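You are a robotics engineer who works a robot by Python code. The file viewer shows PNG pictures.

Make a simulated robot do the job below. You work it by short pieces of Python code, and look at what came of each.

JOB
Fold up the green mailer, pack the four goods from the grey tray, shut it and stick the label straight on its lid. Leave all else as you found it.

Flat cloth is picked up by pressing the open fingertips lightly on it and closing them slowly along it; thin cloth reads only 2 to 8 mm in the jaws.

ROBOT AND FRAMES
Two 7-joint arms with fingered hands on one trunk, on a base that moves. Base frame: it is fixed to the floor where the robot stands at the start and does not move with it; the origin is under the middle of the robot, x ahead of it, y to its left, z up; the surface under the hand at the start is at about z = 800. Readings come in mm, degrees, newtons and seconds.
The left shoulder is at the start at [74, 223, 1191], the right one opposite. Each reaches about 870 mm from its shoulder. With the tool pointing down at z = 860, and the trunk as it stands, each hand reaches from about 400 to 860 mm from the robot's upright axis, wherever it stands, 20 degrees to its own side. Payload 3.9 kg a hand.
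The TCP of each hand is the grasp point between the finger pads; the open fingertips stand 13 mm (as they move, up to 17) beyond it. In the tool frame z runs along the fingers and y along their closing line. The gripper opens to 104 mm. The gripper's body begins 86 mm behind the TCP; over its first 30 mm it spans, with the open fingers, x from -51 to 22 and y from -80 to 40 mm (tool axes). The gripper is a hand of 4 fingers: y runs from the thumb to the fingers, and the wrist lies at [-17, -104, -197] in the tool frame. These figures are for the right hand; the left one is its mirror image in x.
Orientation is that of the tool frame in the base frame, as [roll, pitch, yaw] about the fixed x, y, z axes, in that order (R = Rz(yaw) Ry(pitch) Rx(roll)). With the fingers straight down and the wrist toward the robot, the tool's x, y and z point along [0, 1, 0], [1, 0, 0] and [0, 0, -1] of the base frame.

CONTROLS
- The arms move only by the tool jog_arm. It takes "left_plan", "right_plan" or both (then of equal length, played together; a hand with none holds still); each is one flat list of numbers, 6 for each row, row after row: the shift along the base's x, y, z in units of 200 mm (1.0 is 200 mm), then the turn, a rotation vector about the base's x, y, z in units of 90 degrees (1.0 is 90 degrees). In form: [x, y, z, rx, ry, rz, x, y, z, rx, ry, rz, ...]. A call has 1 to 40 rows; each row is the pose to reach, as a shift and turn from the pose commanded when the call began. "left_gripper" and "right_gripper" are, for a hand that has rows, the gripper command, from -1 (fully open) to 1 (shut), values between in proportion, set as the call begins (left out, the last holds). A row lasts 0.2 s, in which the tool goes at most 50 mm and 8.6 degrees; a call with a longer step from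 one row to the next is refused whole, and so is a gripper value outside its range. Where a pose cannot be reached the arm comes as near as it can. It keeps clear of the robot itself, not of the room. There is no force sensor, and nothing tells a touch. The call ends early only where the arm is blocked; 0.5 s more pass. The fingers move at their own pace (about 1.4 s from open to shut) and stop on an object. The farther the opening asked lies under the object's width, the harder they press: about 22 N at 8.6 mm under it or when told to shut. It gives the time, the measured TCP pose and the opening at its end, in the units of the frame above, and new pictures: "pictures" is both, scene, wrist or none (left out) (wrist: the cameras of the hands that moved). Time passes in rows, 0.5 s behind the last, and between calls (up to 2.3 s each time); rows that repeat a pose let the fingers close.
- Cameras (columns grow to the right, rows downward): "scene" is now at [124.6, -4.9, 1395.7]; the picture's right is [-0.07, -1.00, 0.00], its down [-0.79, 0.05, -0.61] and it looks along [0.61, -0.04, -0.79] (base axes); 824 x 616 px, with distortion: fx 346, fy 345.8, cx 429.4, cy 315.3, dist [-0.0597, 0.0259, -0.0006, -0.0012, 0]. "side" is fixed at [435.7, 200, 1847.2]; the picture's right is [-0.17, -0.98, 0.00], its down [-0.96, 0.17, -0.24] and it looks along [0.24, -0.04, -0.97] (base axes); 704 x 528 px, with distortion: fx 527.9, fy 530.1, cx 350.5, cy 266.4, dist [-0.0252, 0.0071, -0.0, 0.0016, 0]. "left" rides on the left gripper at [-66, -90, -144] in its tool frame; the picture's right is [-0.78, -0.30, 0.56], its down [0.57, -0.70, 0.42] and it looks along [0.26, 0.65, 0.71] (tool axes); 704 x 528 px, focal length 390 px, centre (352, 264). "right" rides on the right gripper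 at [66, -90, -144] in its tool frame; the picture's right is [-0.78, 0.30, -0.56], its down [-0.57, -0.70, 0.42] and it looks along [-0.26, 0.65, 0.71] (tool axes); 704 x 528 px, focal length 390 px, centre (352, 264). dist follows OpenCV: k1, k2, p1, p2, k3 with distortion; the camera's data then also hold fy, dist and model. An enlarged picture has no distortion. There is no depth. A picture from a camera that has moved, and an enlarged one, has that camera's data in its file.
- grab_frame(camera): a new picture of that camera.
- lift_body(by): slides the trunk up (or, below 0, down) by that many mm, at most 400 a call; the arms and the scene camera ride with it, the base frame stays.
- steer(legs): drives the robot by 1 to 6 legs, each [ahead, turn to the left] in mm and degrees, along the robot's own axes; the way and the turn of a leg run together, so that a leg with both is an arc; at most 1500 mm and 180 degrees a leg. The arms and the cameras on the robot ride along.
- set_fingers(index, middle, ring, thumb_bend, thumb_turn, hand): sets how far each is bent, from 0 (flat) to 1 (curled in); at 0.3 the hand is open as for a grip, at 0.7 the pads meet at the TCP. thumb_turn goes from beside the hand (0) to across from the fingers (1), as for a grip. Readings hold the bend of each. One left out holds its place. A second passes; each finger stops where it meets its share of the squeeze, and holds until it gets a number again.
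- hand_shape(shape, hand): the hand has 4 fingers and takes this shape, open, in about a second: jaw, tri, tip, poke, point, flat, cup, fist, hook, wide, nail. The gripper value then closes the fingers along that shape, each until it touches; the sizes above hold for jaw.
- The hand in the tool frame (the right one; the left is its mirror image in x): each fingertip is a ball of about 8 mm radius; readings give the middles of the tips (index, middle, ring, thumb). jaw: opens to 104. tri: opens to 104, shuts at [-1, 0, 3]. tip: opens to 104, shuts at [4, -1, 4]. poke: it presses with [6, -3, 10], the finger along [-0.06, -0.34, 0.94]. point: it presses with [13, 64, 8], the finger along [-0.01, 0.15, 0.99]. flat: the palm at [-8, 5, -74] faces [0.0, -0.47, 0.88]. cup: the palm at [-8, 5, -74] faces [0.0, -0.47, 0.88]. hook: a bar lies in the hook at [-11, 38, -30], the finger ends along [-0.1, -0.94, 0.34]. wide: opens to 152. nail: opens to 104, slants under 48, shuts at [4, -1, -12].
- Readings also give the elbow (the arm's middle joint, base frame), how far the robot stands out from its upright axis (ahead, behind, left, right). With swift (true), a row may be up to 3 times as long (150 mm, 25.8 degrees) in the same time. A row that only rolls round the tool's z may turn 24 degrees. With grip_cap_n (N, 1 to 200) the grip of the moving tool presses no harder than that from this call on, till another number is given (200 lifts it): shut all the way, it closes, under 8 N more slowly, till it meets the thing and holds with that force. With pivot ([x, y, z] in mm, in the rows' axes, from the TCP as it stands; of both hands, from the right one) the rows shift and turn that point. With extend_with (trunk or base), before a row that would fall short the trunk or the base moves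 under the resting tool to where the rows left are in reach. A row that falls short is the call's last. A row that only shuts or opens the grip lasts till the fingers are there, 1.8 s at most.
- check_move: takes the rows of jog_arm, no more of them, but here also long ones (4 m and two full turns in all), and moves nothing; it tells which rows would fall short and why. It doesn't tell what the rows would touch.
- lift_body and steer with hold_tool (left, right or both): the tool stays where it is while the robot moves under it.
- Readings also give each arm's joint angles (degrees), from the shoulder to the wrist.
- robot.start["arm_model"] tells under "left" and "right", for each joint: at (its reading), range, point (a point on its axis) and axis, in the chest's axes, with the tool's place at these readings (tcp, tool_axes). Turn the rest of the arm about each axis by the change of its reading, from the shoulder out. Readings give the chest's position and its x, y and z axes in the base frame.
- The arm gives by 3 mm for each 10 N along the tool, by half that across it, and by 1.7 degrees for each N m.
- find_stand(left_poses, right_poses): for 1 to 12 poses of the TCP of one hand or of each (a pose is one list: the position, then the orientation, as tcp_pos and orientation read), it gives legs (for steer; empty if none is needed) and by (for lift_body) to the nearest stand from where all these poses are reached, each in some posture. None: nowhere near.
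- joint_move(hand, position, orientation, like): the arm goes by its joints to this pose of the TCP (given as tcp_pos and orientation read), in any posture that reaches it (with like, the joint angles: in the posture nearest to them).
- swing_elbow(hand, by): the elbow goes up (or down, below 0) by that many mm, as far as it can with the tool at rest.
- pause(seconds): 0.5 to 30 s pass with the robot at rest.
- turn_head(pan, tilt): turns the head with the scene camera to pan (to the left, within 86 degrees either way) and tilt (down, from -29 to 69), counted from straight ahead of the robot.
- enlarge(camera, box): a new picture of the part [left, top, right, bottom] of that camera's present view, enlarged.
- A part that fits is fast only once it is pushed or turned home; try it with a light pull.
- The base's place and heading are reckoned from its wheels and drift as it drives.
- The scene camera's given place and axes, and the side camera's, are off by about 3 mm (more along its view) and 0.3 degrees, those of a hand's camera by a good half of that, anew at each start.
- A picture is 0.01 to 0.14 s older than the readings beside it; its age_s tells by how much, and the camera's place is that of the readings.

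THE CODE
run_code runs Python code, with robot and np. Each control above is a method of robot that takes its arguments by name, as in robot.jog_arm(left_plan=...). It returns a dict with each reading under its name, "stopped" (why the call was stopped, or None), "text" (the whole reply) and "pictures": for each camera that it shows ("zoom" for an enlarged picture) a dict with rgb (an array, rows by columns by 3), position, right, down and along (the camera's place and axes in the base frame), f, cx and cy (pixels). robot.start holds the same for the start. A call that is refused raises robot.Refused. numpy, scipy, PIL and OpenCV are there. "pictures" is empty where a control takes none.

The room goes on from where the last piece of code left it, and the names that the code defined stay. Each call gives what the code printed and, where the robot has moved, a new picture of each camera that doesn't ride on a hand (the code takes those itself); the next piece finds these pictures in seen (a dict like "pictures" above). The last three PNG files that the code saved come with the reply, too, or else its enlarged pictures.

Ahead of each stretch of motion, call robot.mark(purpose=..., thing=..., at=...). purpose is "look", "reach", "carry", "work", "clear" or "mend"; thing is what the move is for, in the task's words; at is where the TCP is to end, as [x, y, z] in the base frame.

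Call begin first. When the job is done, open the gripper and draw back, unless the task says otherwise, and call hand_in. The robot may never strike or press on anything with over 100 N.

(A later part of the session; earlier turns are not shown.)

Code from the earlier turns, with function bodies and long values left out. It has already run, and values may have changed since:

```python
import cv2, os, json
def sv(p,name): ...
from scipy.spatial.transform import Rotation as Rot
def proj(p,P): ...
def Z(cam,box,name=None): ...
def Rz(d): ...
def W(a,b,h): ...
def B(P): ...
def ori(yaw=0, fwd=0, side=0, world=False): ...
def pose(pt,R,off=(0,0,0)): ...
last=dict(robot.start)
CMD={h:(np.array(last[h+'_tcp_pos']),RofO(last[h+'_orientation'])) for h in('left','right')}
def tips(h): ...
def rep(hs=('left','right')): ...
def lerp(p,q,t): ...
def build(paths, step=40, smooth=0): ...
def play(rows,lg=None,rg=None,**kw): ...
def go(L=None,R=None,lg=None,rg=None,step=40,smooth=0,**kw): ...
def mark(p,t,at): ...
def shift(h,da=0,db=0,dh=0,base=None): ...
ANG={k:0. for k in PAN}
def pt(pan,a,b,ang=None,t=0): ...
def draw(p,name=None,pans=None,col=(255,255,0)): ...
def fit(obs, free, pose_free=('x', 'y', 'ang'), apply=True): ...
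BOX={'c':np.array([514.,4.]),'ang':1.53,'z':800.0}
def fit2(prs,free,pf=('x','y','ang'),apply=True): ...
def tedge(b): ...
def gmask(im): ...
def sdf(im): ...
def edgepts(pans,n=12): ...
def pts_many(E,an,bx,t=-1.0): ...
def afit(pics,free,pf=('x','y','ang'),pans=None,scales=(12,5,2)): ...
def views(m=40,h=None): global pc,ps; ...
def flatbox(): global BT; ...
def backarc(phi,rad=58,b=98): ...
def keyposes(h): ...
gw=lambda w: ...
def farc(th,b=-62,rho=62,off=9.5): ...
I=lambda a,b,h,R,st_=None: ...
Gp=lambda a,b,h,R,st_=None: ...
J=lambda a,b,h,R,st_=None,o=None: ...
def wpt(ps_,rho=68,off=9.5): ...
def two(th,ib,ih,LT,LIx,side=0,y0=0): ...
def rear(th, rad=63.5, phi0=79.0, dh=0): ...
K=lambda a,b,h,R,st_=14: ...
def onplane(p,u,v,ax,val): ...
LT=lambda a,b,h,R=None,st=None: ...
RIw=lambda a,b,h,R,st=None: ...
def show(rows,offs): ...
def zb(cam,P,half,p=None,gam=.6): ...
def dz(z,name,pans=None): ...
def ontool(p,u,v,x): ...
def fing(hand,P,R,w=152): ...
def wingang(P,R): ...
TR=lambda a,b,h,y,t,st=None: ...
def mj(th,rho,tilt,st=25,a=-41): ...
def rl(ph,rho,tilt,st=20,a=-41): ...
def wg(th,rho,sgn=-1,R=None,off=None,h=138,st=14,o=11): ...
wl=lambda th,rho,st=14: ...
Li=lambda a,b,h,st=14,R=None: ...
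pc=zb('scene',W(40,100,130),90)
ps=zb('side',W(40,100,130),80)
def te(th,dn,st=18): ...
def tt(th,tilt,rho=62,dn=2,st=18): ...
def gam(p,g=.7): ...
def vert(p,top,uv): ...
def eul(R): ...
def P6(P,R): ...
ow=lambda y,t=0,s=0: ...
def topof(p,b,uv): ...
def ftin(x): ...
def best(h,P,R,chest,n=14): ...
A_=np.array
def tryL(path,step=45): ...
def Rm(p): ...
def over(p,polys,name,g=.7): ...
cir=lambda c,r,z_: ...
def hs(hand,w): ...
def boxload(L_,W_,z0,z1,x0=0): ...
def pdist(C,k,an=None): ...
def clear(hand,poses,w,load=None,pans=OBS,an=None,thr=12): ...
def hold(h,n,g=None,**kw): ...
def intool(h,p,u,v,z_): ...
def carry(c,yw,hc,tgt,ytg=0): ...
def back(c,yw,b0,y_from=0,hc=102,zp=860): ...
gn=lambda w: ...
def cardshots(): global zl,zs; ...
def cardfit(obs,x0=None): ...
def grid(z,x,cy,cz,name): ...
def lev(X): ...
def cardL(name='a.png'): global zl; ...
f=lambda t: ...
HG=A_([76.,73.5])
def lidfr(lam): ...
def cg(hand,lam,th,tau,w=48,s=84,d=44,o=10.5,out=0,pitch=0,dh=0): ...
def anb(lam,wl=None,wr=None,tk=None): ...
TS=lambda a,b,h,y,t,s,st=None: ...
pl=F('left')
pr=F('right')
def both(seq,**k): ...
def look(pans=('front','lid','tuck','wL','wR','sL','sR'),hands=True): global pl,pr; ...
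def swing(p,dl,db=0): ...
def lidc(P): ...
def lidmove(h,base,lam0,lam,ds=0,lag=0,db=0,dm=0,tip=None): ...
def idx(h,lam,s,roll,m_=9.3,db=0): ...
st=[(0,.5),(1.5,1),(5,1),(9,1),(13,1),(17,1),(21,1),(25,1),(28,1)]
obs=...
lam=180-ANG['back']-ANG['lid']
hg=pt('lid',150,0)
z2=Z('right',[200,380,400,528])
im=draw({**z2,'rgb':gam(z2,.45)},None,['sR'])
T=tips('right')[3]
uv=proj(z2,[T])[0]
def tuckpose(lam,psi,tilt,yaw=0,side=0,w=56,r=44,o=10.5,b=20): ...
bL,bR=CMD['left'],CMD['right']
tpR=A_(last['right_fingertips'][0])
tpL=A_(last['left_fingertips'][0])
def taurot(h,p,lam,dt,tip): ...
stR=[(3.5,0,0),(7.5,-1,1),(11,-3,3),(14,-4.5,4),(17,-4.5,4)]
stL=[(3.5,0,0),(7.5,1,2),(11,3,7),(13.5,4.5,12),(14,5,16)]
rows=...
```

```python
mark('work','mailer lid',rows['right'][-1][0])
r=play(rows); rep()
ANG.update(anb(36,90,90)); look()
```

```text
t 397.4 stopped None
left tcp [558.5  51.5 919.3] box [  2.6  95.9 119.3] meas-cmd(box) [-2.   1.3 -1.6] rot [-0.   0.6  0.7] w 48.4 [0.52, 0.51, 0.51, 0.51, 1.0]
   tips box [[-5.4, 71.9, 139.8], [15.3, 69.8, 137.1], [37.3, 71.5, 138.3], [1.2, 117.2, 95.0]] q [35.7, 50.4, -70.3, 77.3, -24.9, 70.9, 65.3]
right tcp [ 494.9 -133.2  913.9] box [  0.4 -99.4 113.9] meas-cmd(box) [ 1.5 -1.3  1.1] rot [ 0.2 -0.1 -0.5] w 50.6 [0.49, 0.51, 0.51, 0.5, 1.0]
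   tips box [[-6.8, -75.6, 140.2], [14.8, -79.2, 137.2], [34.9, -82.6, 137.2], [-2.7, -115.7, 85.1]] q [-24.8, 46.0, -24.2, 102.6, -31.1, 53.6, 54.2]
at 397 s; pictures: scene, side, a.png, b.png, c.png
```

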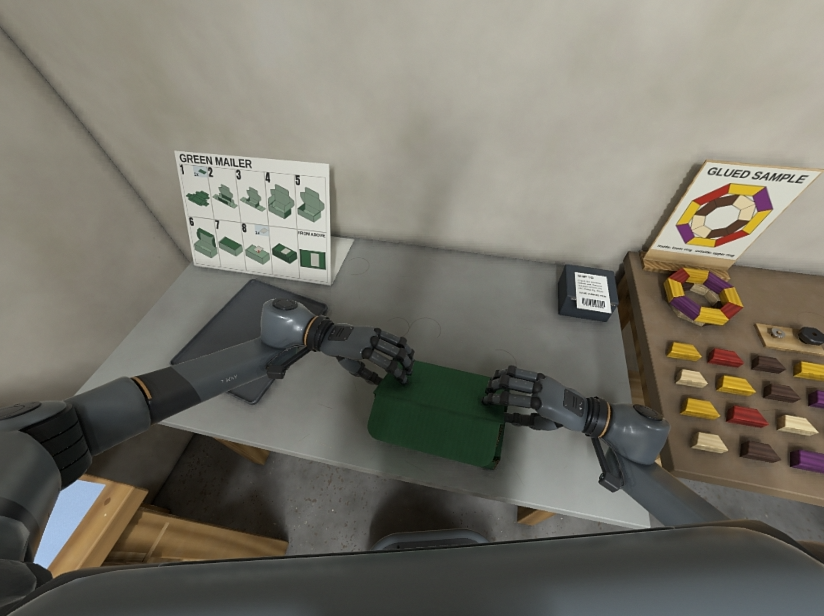

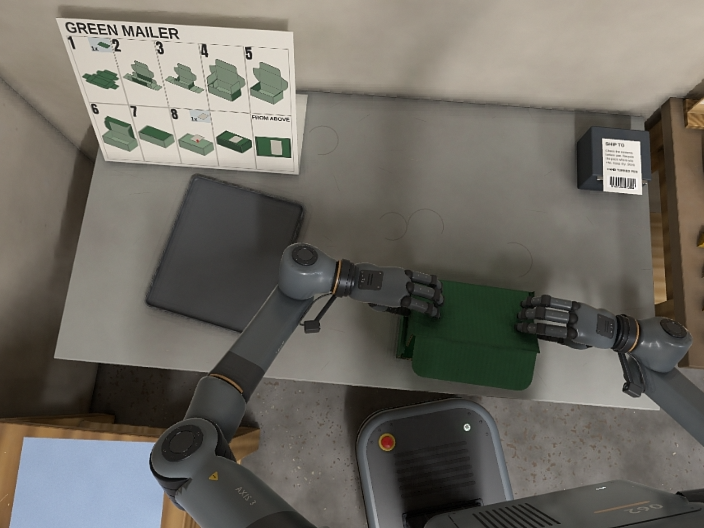

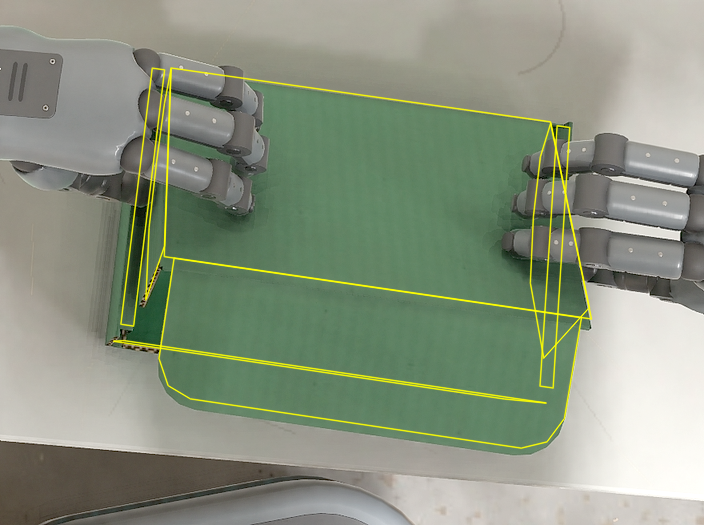

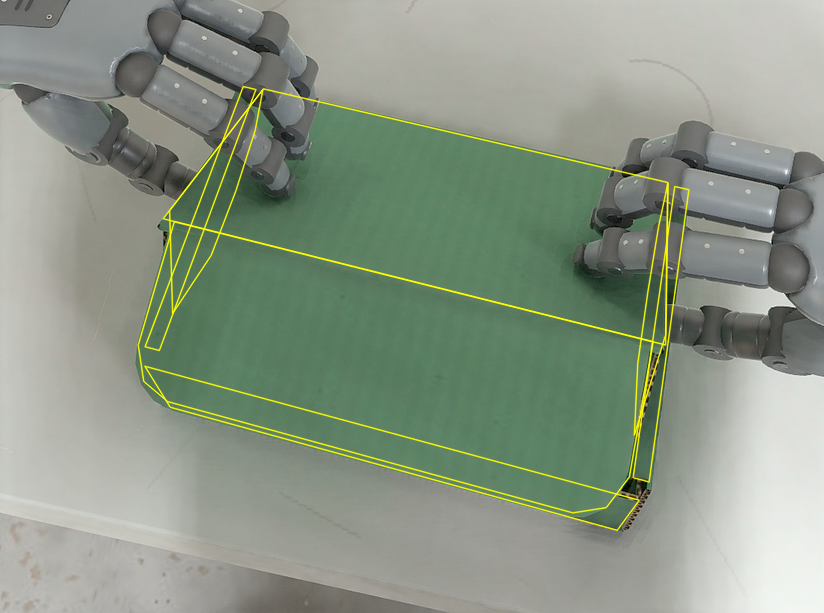

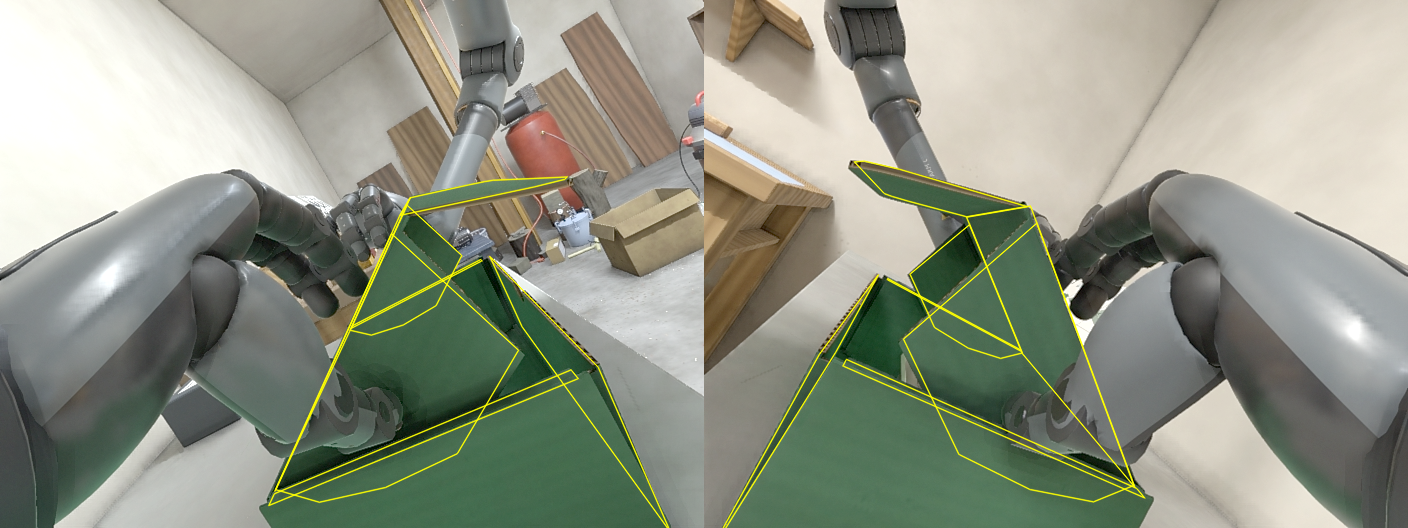

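```python
LAM=36; YW,SD,BT,WT=-15,-20,30,56
def parts(h,p,w,an,pans,names=('index','middle','ring','thumb','palm','cam','flange','wrist')):
    C,r_,nm=hs(h,w); X=B(p[0]+C@p[1].T); out={}
    for k in pans:
        for part in names:
            ii=[i for i,n_ in enumerate(nm) if n_==part]; out[part+'-'+k]=float((pdist(X[ii],k,an)-r_[ii]).min())
    return out
def fing_gap(p,lam,w=WT):
    T=B(p[0]+A_([[-10.5,w/2+8,4],[11,w/2+8,4],[32,w/2+8,0]])@p[1].T); u,m=lidfr(lam); X=T-A_([HG[0],0,HG[1]]); return (X@m-9).round(1),(X@u).round(0)
from scipy.optimize import brentq
def tk(lam,psi,gap,o=10.5):
    t=brentq(lambda t:fing_gap(tuckpose(lam,psi,t,YW,SD,WT,o=o,b=BT),lam)[0].min()-gap,-40,60); return tuckpose(lam,psi,t,YW,SD,WT,o=o,b=BT),t
for lam_,psi,gap,o in ((36,54,24,28),(36,54,9,10.5),(36,70,7,10.5),(36,85,5,10.5),(36,98,3,10.5),(36,108,1,10.5),(24,106,0,10.5)):
    p,t=tk(lam_,psi,gap,o); d=parts('left',p,WT,anb(lam_,90,90,psi),['lid','tuck','front'])
    print(psi,'tilt',round(t,1),B(p[0]).round(0),fing_gap(p,lam_),{k:round(v) for k,v in d.items() if v<9})
```

```text
54 tilt 14.8 [-60.  25. 185.] (array([27.1, 24.2, 24. ]), array([152., 143., 138.])) {}
54 tilt 9.1 [-54.  24. 165.] (array([11.8,  9. ,  9. ]), array([133., 125., 119.])) {'middle-lid': 8, 'ring-lid': 8, 'thumb-tuck': 1}
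70 tilt 17.1 [-53.  26. 157.] (array([10.3,  7.4,  7. ]), array([130., 122., 116.])) {'middle-lid': 6, 'ring-lid': 6, 'thumb-tuck': 1}
85 tilt 21.6 [-48.  27. 149.] (array([8.5, 5.6, 5. ]), array([124., 115., 110.])) {'index-lid': 8, 'middle-lid': 5, 'ring-lid': 4, 'thumb-tuck': 1}
98 tilt 21.8 [-41.  27. 142.] (array([6.5, 3.6, 3. ]), array([114., 105., 100.])) {'index-lid': 6, 'middle-lid': 3, 'ring-lid': 2, 'thumb-tuck': 1}
108 tilt 18.9 [-34.  26. 136.] (array([4.3, 1.5, 1. ]), array([103.,  95.,  89.])) {'index-lid': 3, 'middle-lid': 0, 'ring-lid': 0, 'thumb-tuck': 1}
106 tilt 34.0 [-46.  30. 113.] (array([7. , 2.4, 0. ]), array([106.,  98.,  94.])) {'index-lid': 6, 'middle-lid': 1, 'ring-lid': -1, 'thumb-tuck': 1, 'thumb-front': 8}
at 397 s; pictures: none, as the robot has not moved
```

```python
pre=tk(36,54,24,28)[0]
cur=CMD['left']
def mix(t,dx): 
    p=lerp(cur,pre,t); return (p[0]+Rz(BOX['ang'])@A_(dx,float),p[1])
trans=[mix(.15,(0,22,16)),mix(.4,(-6,38,38)),mix(.7,(-6,24,36)),mix(.92,(-2,5,14)),pre]
rows=build({'left':trans},40,1)['left']; print(len(rows))
clear('left',rows,56,an=anb(36,90,90,54),thr=9)
fold=[tk(36,psi,g)[0] for psi,g in ((54,9),(70,7),(85,5),(98,3),(108,1))]+[tk(24,106,0)[0]]
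tryL(trans+fold+[TS(-58,25,88,YW,0,SD)])
```

```text
12
0 [ -0. 100. 134.] thumb-wL:8
4 [-27. 102. 183.] thumb-lid:8
5 [-34.  93. 190.] thumb-lid:8 thumb-tuck:8
25 every row is in reach
at 397 s; pictures: scene, side
```

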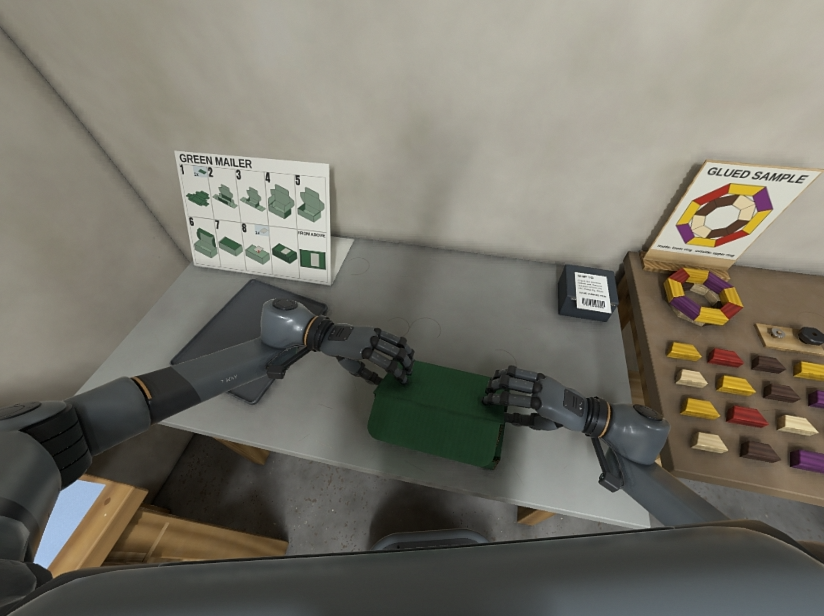

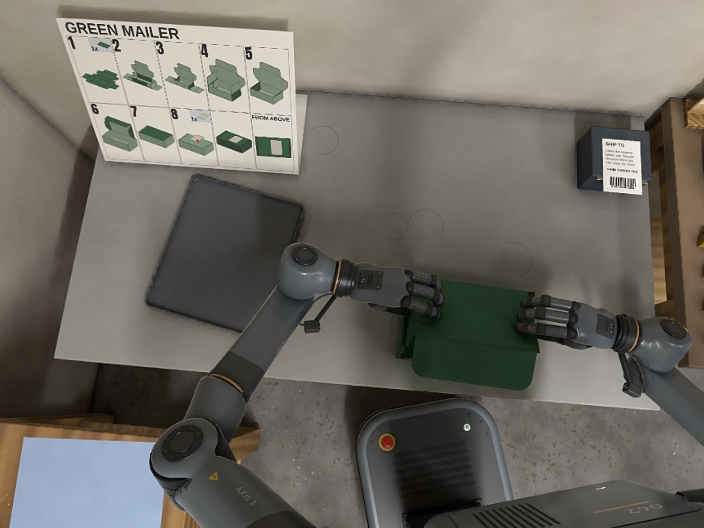

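```python
trans=[mix(.15,(0,25,16)),mix(.4,(-6,43,42)),mix(.7,(-6,26,40)),mix(.92,(-2,5,14)),pre]
rowsL=build({'left':trans},40,1)['left']
pin=shift('right',0,0,-3)
mark('reach','mailer tuck flap',pre[0])
r=play({'left':rowsL,'right':[pin]*len(rowsL)},lg=gn(WT),rg=gw(55)); rep()
look()
```

```text
t 400.5 stopped None
left tcp [474.    5.5 983.9] box [-63.1  25.6 183.9] meas-cmd(box) [-2.7  0.4 -1. ] rot [-0.3  0.1  0.8] w 54.7 [0.49, 0.49, 0.49, 0.5, 1.0]
   tips box [[-31.3, 9.7, 191.7], [-25.8, 27.9, 184.6], [-21.5, 50.6, 181.8], [-98.2, 30.4, 171.3]] q [80.5, 70.3, -130.4, 144.0, -34.0, -44.2, 135.2]
right tcp [ 493.7 -132.4  912.4] box [ -1.  -99.  112.4] meas-cmd(box) [ 0.1 -1.   2.6] rot [ 0.2 -0.  -0.4] w 48.3 [0.5, 0.52, 0.55, 0.53, 1.0]
   tips box [[-8.2, -75.2, 138.7], [12.6, -78.2, 135.5], [33.2, -85.7, 131.5], [-5.3, -113.9, 86.5]] q [-24.8, 46.1, -24.3, 102.6, -31.1, 53.6, 54.3]
at 401 s; pictures: scene, side, a.png, b.png, c.png
```

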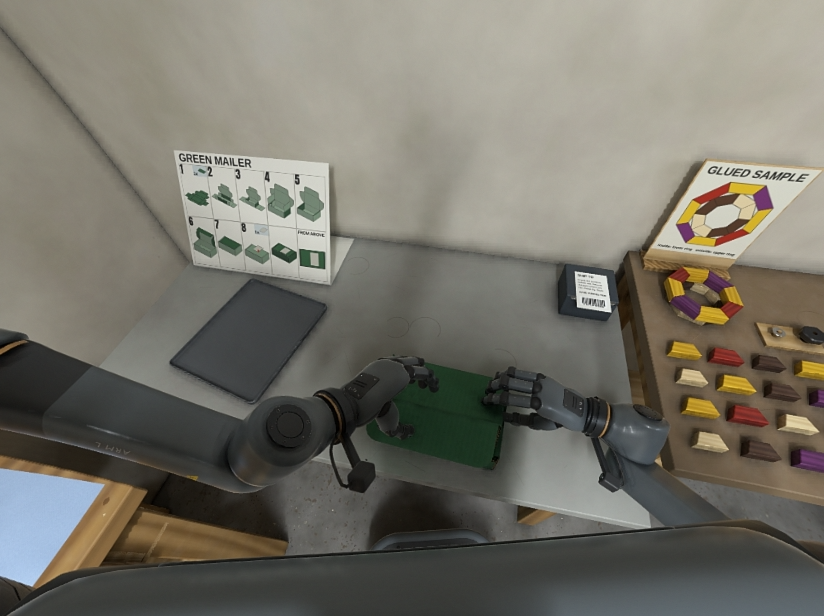

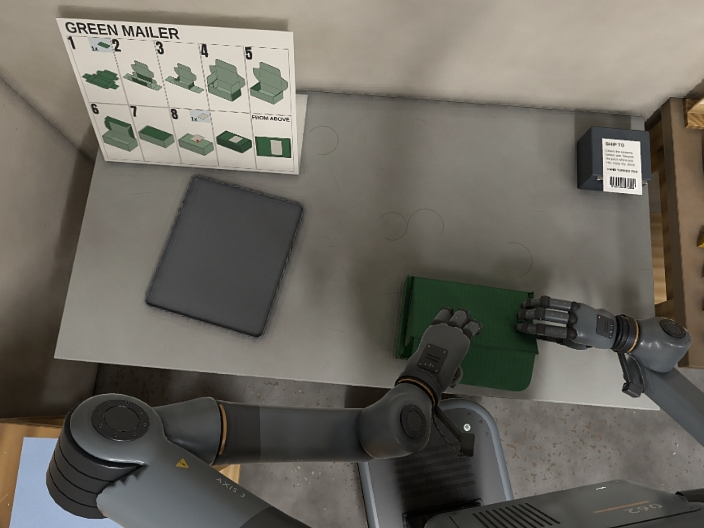

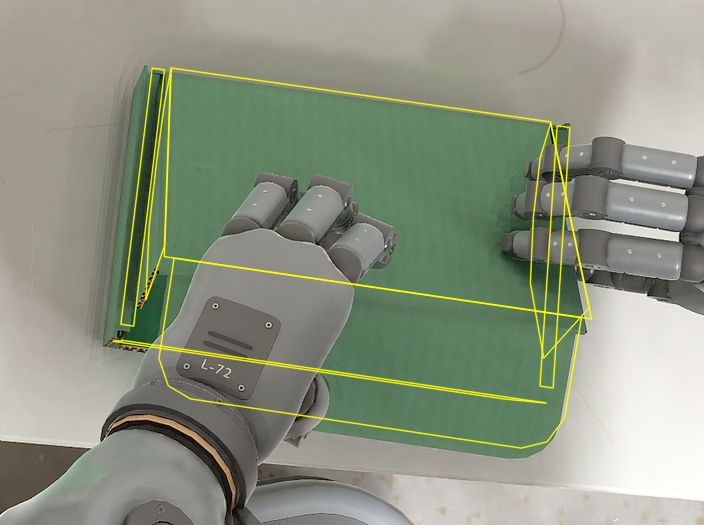

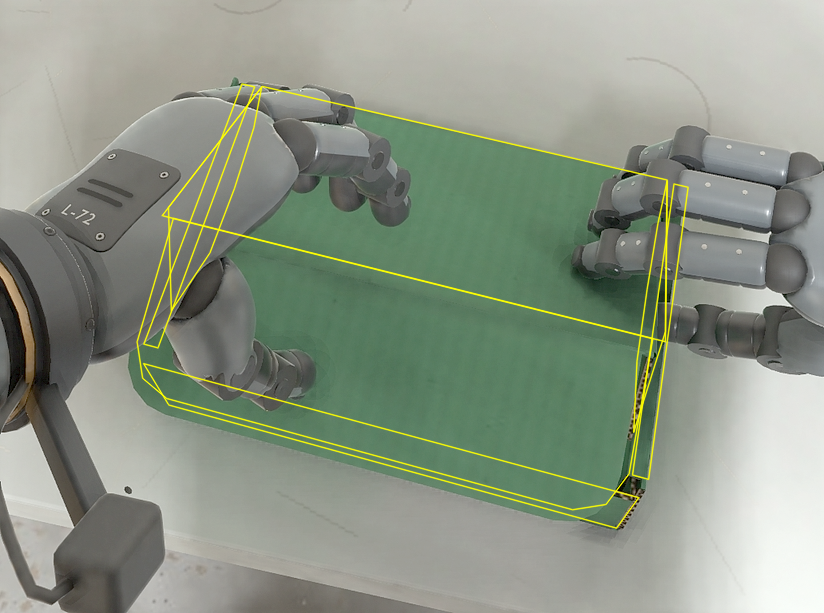

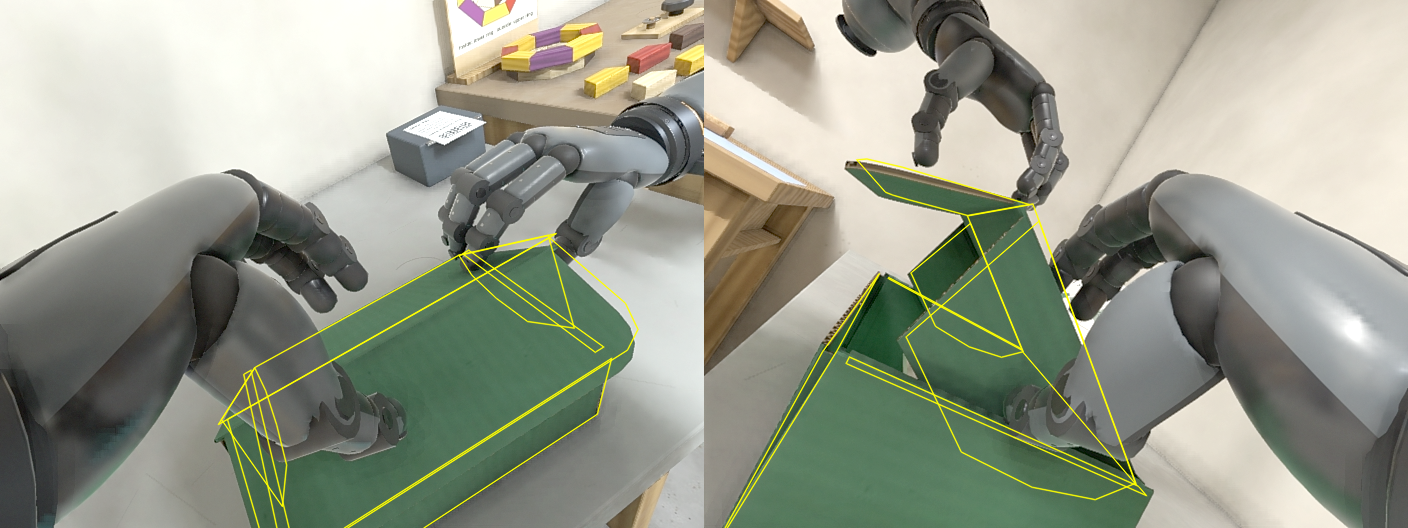

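```python
obs=[(ps,106,345,'oL',-76,193),(ps,140,350,'front',-150.5,114,-150.5,-114),(ps,586,332,'lid',295.5,-106.5),(pc,662,353,'lid',295.5,-106.5),(ps,380,98,'lid',150,106.5,150,-106.5),(pc,450,136,'lid',150,106.5,150,-106.5),(ps,570,125,'oR',76,-193),(ps,148,66,'oL',76,193),
     (pc,638,496,'front',-150.5,-114),(pc,621,529,'base',-75,-117),(ps,400,442,'tuck',365,83,365,-83),(pc,400,477,'tuck',365,83,365,-83),
     (pl,216,440,'lid',295.5,106.5),(pr,1028-704,206,'lid',295.5,-106.5),(pr,848-704,165,'tuck',365,-83),(pr,1153-704,495,'oR',76,-193),(pr,880-704,273,'oL',-76,193)]
fit(obs,['back','lid','tuck'])
lam=180-ANG['back']-ANG['lid']; hg=pt('lid',150,0); HG[0]=hg[0]; print('lam',lam,'hinge',hg,lidc(tips('right')))
LAM=round(lam,1)
for psi in (100,104,108): 
    an=anb(LAM,90,90,psi); print(psi,pt('tuck',365,0,an).round(1),pt('front',-150.5,0).round(1))
```

```text
fit [523.8 -36.2] {'ang': np.float64(-17.64), 'z': 800.0, 'pitch': 0, 'roll': 0} {'back': np.float64(91.0), 'lid': np.float64(54.4), 'tuck': np.float64(53.9)} rms 2.5
lam 34.66605090011244 hinge [73.74640839  0.         74.98952266] [[ 102.2    6.8  -76.8]
 [  83.3   15.9  -80.1]
 [  64.2   24.3  -87.9]
 [  70.5  -34.7 -115.6]]
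100 [-74.9   0.   94.7] [-80.4   0.   75.3]
104 [-70.4   0.   92.8] [-80.4   0.   75.3]
108 [-65.8   0.   91.3] [-80.4   0.   75.3]
at 401 s; pictures: none, as the robot has not moved
```

```python
LAM=34.3
rowsL=[tk(LAM,54,15,18)[0]]+[tk(LAM,psi,g)[0] for psi,g in ((55,9),(64,8),(73,7),(82,5.5),(91,4.5),(100,3),(107,1.5))]
mark('work','mailer tuck flap',rowsL[-1][0])
r=go(L=rowsL); rep()
ANG.update(anb(LAM,90,90,107)); look()
```

```text
t 402.7 stopped None
left tcp [493.5   4.2 935.1] box [-41.1  29.4 135.1] meas-cmd(box) [-4.2  2.3  1.7] rot [-0.2  0.4  0.7] w 57.7 [0.49, 0.49, 0.49, 0.47, 0.99]
   tips box [[-9.7, 15.0, 146.8], [-4.2, 33.3, 139.7], [-0.6, 56.0, 136.6], [-75.6, 30.6, 120.6]] q [62.5, 65.3, -120.5, 131.7, -47.1, -47.4, 139.3]
right tcp [ 493.8 -131.7  912.9] box [   0.3 -100.1  112.9] meas-cmd(box) [-0.  -0.3  3.1] rot [ 0.2 -0.3 -0.3] w 47.4 [0.51, 0.52, 0.56, 0.51, 1.0]
   tips box [[-6.5, -78.0, 137.7], [14.0, -79.4, 136.1], [35.1, -88.3, 132.2], [-2.4, -116.6, 86.3]] q [-24.6, 45.9, -24.4, 102.3, -31.1, 53.7, 54.1]
at 403 s; pictures: scene, side, a.png, b.png, c.png
```

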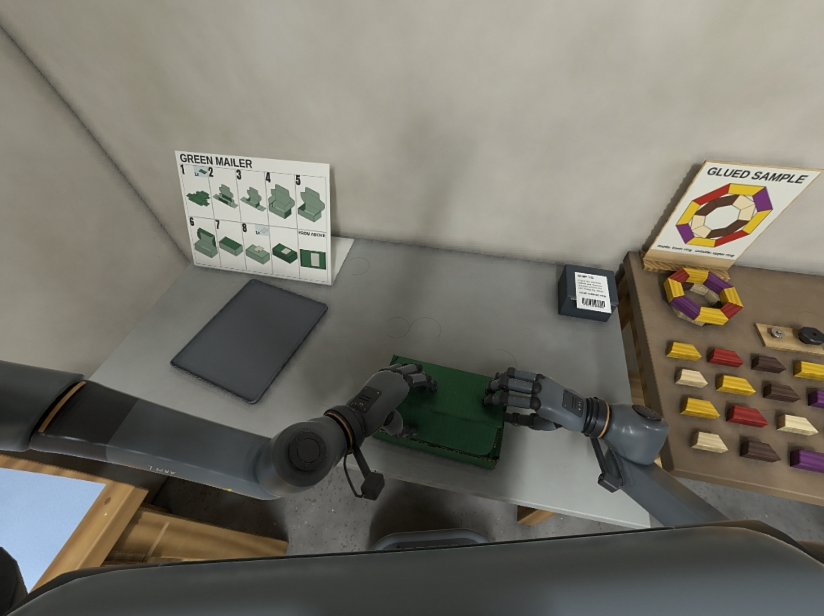

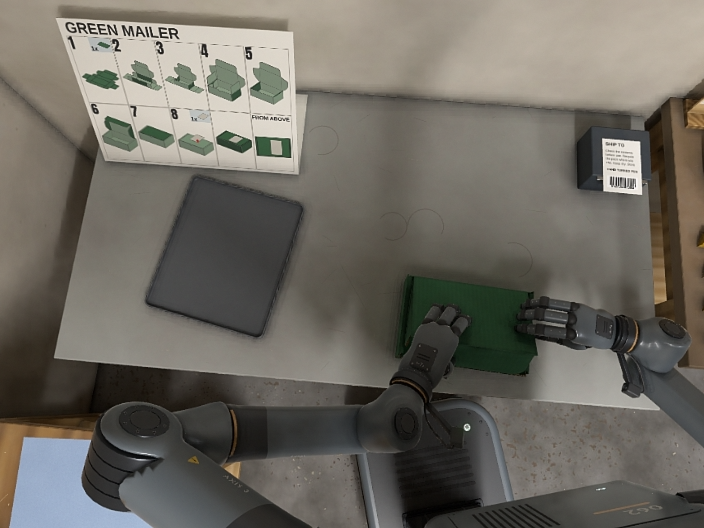

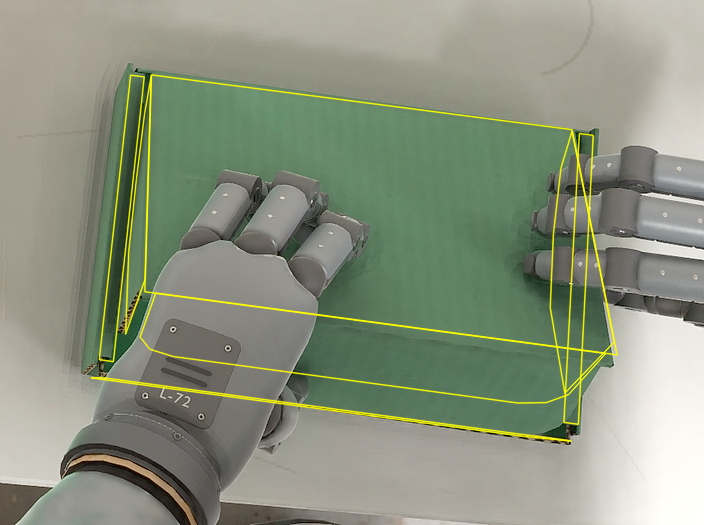

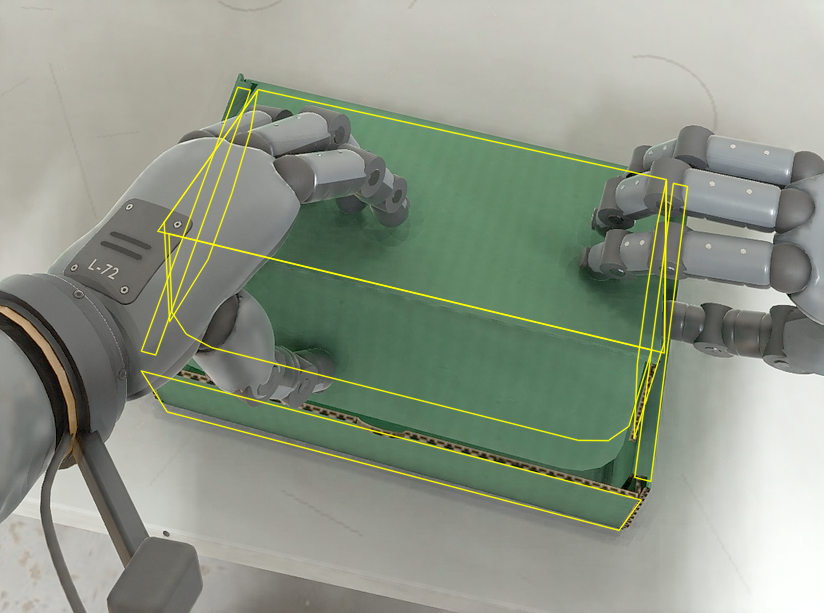

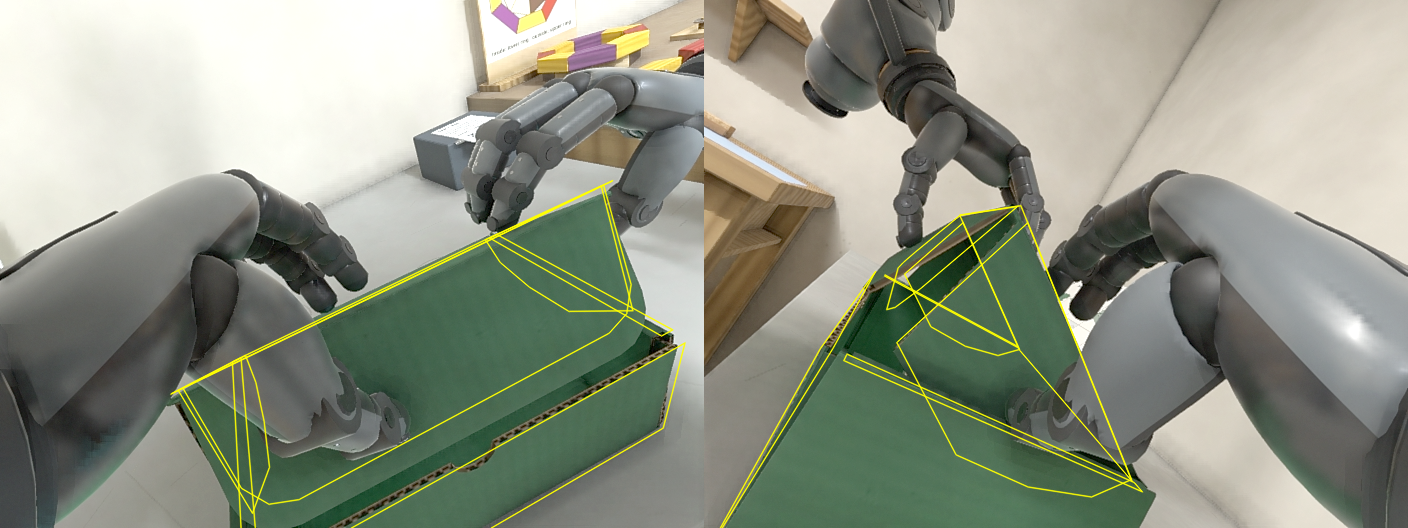

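```python
obs=[(ps,85,372,'oL',-76,193),(ps,530,438,'front',-150.5,114,-150.5,-114),(ps,611,366,'lid',295.5,-106.5),(pc,660,355,'lid',295.5,-106.5),(ps,380,101,'lid',150,106.5,150,-106.5),(pc,450,130,'lid',150,106.5,150,-106.5),(ps,598,131,'oR',76,-193),(ps,131,65,'oL',76,193),
     (pc,639,495,'front',-150.5,-114),(pc,622,529,'base',-75,-117),(ps,400,413,'tuck',365,83,365,-83),(pc,500,454,'tuck',365,83,365,-83),(pl,450,439,'tuck',365,83,365,-83),(pl,580,365,'tuck',365,83,365,-83),(pl,560,408,'front',-150.5,114,-150.5,-114),(pl,668,338,'front',-150.5,-114),
     (pl,169,400,'lid',295.5,106.5),(pl,604,195,'lid',295.5,-106.5),(pr,1020-704,207,'lid',295.5,-106.5),(pr,872-704,292,'tuck',365,-83),(pr,1154-704,493,'oR',76,-193)]
ANG['tuck']=95
fit(obs,['back','lid','tuck','front'])
lam=180-ANG['back']-ANG['lid']; hg=pt('lid',150,0); HG[0]=hg[0]; print('lam',lam,'hinge',hg,lidc(tips('right')),lidc(tips('left')))
print(pt('tuck',365,0).round(1),pt('front',-150.5,0).round(1),B(tips('left')).round(1))
look()
```

```text
fit [524.1 -34.8] {'ang': np.float64(-17.99), 'z': 800.0, 'pitch': 0, 'roll': 0} {'back': np.float64(90.0), 'lid': np.float64(56.8), 'tuck': np.float64(96.4), 'front': np.float64(87.8)} rms 2.7
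lam 33.190251273012755 hinge [74.96801237  0.         74.99999318] [[ 101.9    8.2  -79.5]
 [  83.9   18.1  -80.8]
 [  64.1   26.4  -89.6]
 [  70.2  -32.5 -118. ]] [[110.1  13.7  13.5]
 [101.8  10.8  31.8]
 [ 97.1  10.1  54.6]
 [151.  -44.3  28.7]]
[-78.1   0.   92.6] [-77.9   0.   75.4] [[ -9.7  13.5 146.8]
 [ -4.3  31.8 139.7]
 [ -0.8  54.6 136.6]
 [-75.7  28.7 120.6]]
at 403 s; pictures: a.png, b.png, c.png
```

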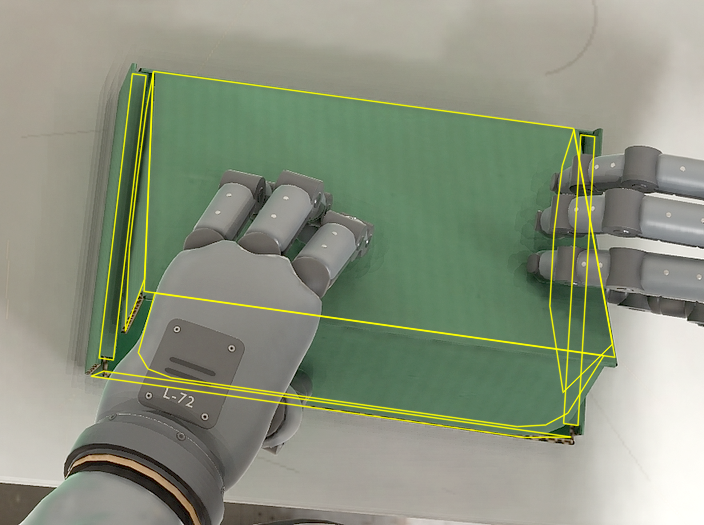

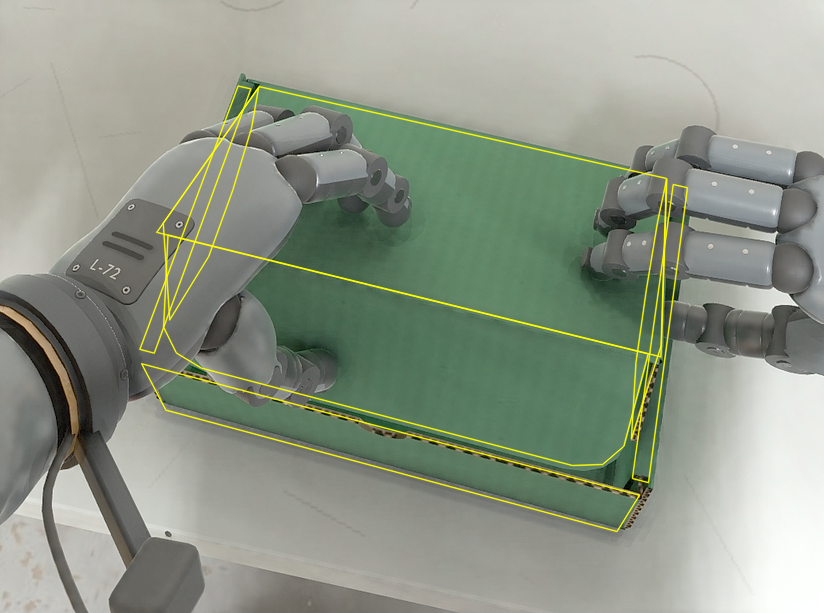

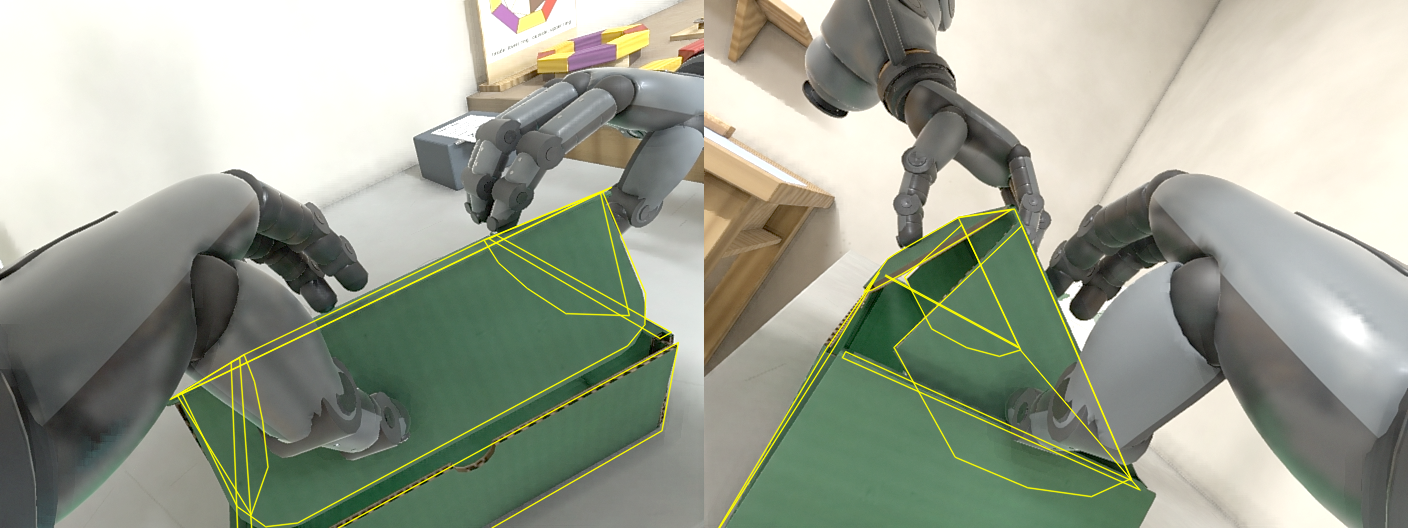

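```python
HG[:]=(74.5,75)
rowsL=[shift('left',5,0,-1.7,base=tk(l_,psi,g)[0]) for l_,psi,g in ((33.2,102,.5),(33,107,0),(30.5,108,0),(27.5,107,0),(24.5,106,0))]
print([B(p[0]+p[1]@A_([0,-36,3])).round(0).tolist() for p in rowsL])
r=go(L=rowsL); rep()
ANG.update(anb(25,90,90,105)); look()
```

```text
[[-68.0, 30.0, 116.0], [-65.0, 30.0, 113.0], [-66.0, 30.0, 106.0], [-68.0, 30.0, 99.0], [-70.0, 30.0, 92.0]]
t 404.2 stopped None
left tcp [492.5   9.3 913.3] box [-43.7  32.2 113.3] meas-cmd(box) [-3.4  2.2  0.7] rot [-0.3  0.3  0.4] w 55.0 [0.49, 0.49, 0.47, 0.49, 1.0]
   tips box [[-14.1, 20.5, 131.1], [-8.5, 38.8, 124.2], [-4.3, 61.1, 120.4], [-73.7, 32.0, 92.2]] q [52.6, 61.5, -118.6, 123.2, -64.3, -56.3, 147.8]
right tcp [ 494.6 -130.6  912.8] box [   1.5 -100.2  112.8] meas-cmd(box) [0.4 1.  3. ] rot [ 0.2 -0.4 -0.4] w 51.4 [0.49, 0.5, 0.49, 0.52, 1.0]
   tips box [[-5.5, -76.2, 140.4], [14.7, -78.5, 139.0], [37.1, -83.0, 138.5], [-1.6, -115.3, 85.6]] q [-24.5, 45.8, -24.4, 102.3, -31.1, 53.8, 54.0]
at 404 s; pictures: scene, side, a.png, b.png, c.png
```

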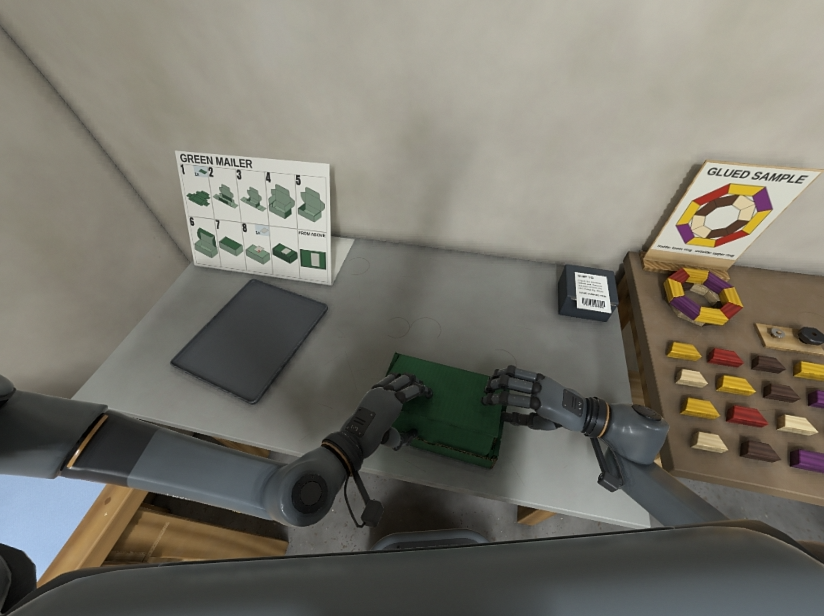

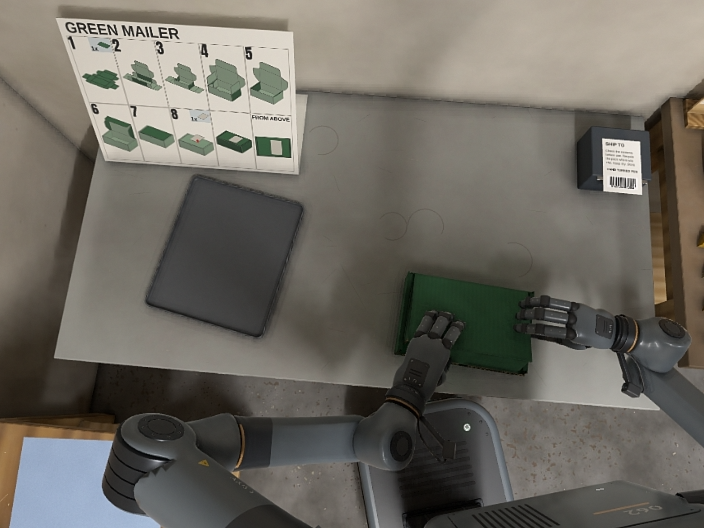

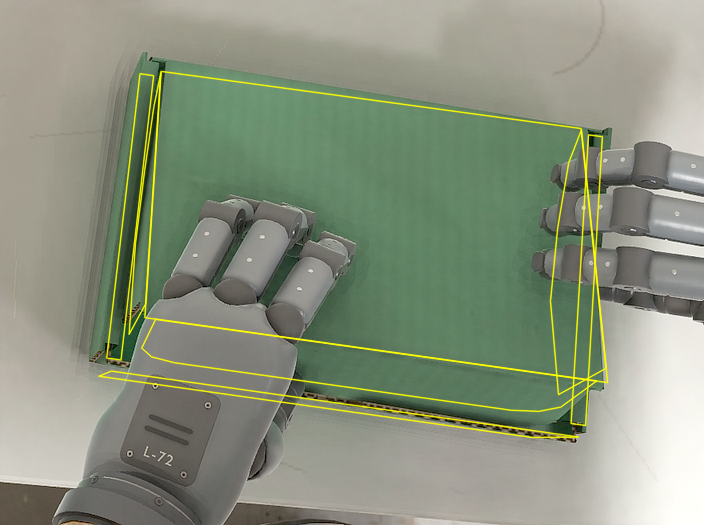

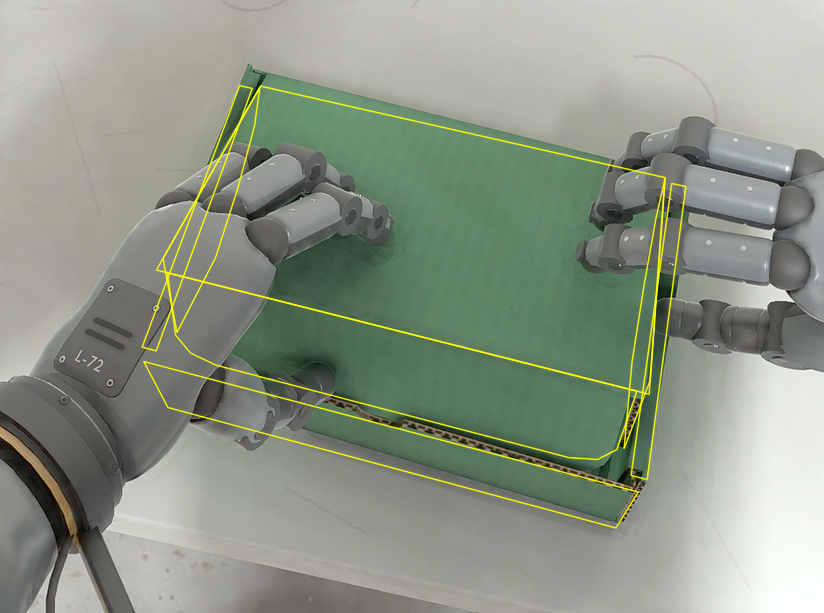

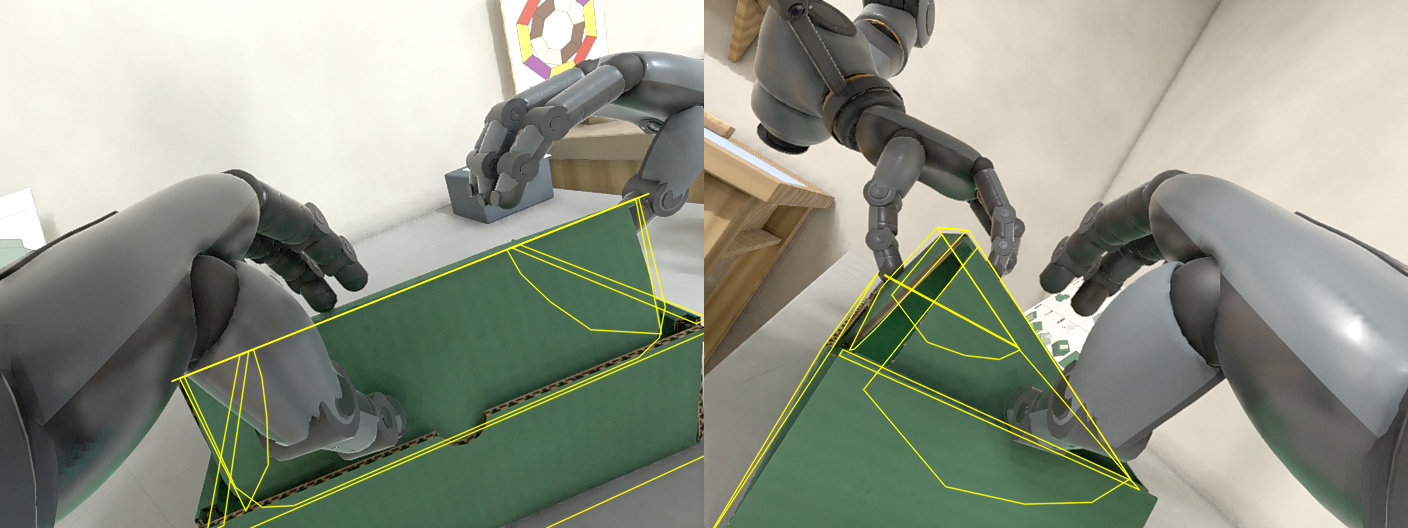

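```python
obs=[(ps,91,360,'oL',-76,193),(ps,530,434,'front',-150.5,114,-150.5,-114),(ps,330,400,'front',-150.5,114,-150.5,-114),(ps,601,383,'lid',295.5,-106.5),(pc,645,392,'lid',295.5,-106.5),(ps,380,94,'lid',150,106.5,150,-106.5),(pc,450,121,'lid',150,106.5,150,-106.5),(ps,610,131,'oR',76,-193),(ps,144,54,'oL',76,193),(pc,248,65,'oL',76,193),
     (pc,636,491,'front',-150.5,-114),(pc,619,524,'base',-75,-117),(pc,560,462,'tuck',365,83,365,-83),(pl,560,383,'front',-150.5,114,-150.5,-114),(pl,300,485,'front',-150.5,114,-150.5,-114),
     (pl,181,378,'lid',295.5,106.5),(pl,636,199,'lid',295.5,-106.5),(pr,968-704,233,'lid',295.5,-106.5),(pr,880-704,325,'tuck',295.5,-101.5,347,-101.5),(pr,1157-704,497,'oR',76,-193)]
fit(obs,['back','lid','tuck','front'])
lam=180-ANG['back']-ANG['lid']; hg=pt('lid',150,0); HG[0]=hg[0]; print('lam',lam,'hinge',hg,lidc(tips('right')),lidc(tips('left')))
print(pt('tuck',365,0).round(1),pt('front',-150.5,0).round(1),B(tips('left')).round(1))
z1=Z('left',[160,370,370,528]); z2=Z('left',[500,250,704,403]); sv(np.hstack([gam(z1,.45),gam(z2,.45)]),'a.png')
z=zb('scene',W(-70,-70,80),36); sv(gam(z,.45),'b.png')
z2=Z('right',[110,220,290,370]); sv(gam(z2,.45),'c.png')
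```

```text
fit [527.4 -35.8] {'ang': np.float64(-19.44), 'z': 800.0, 'pitch': 0, 'roll': 0} {'back': np.float64(89.1), 'lid': np.float64(66.8), 'tuck': np.float64(101.6), 'front': np.float64(87.3)} rms 2.6
lam 24.071245172407288 hinge [76.12359799  0.         74.99158304] [[ 102.5   25.8  -76.5]
 [  83.5   32.8  -78.3]
 [  62.8   41.5  -82.2]
 [  75.8  -22.2 -115.5]] [[108.9  12.8  20. ]
 [101.4   8.6  38.4]
 [ 96.5   6.6  60.8]
 [147.6 -47.1  29.9]]
[-71.7   0.   66.5] [-78.5   0.   75.4] [[-18.1  20.  131.1]
 [-12.9  38.4 124.2]
 [ -9.3  60.8 120.4]
 [-77.9  29.9  92.2]]
at 404 s; pictures: a.png, b.png, c.png
```

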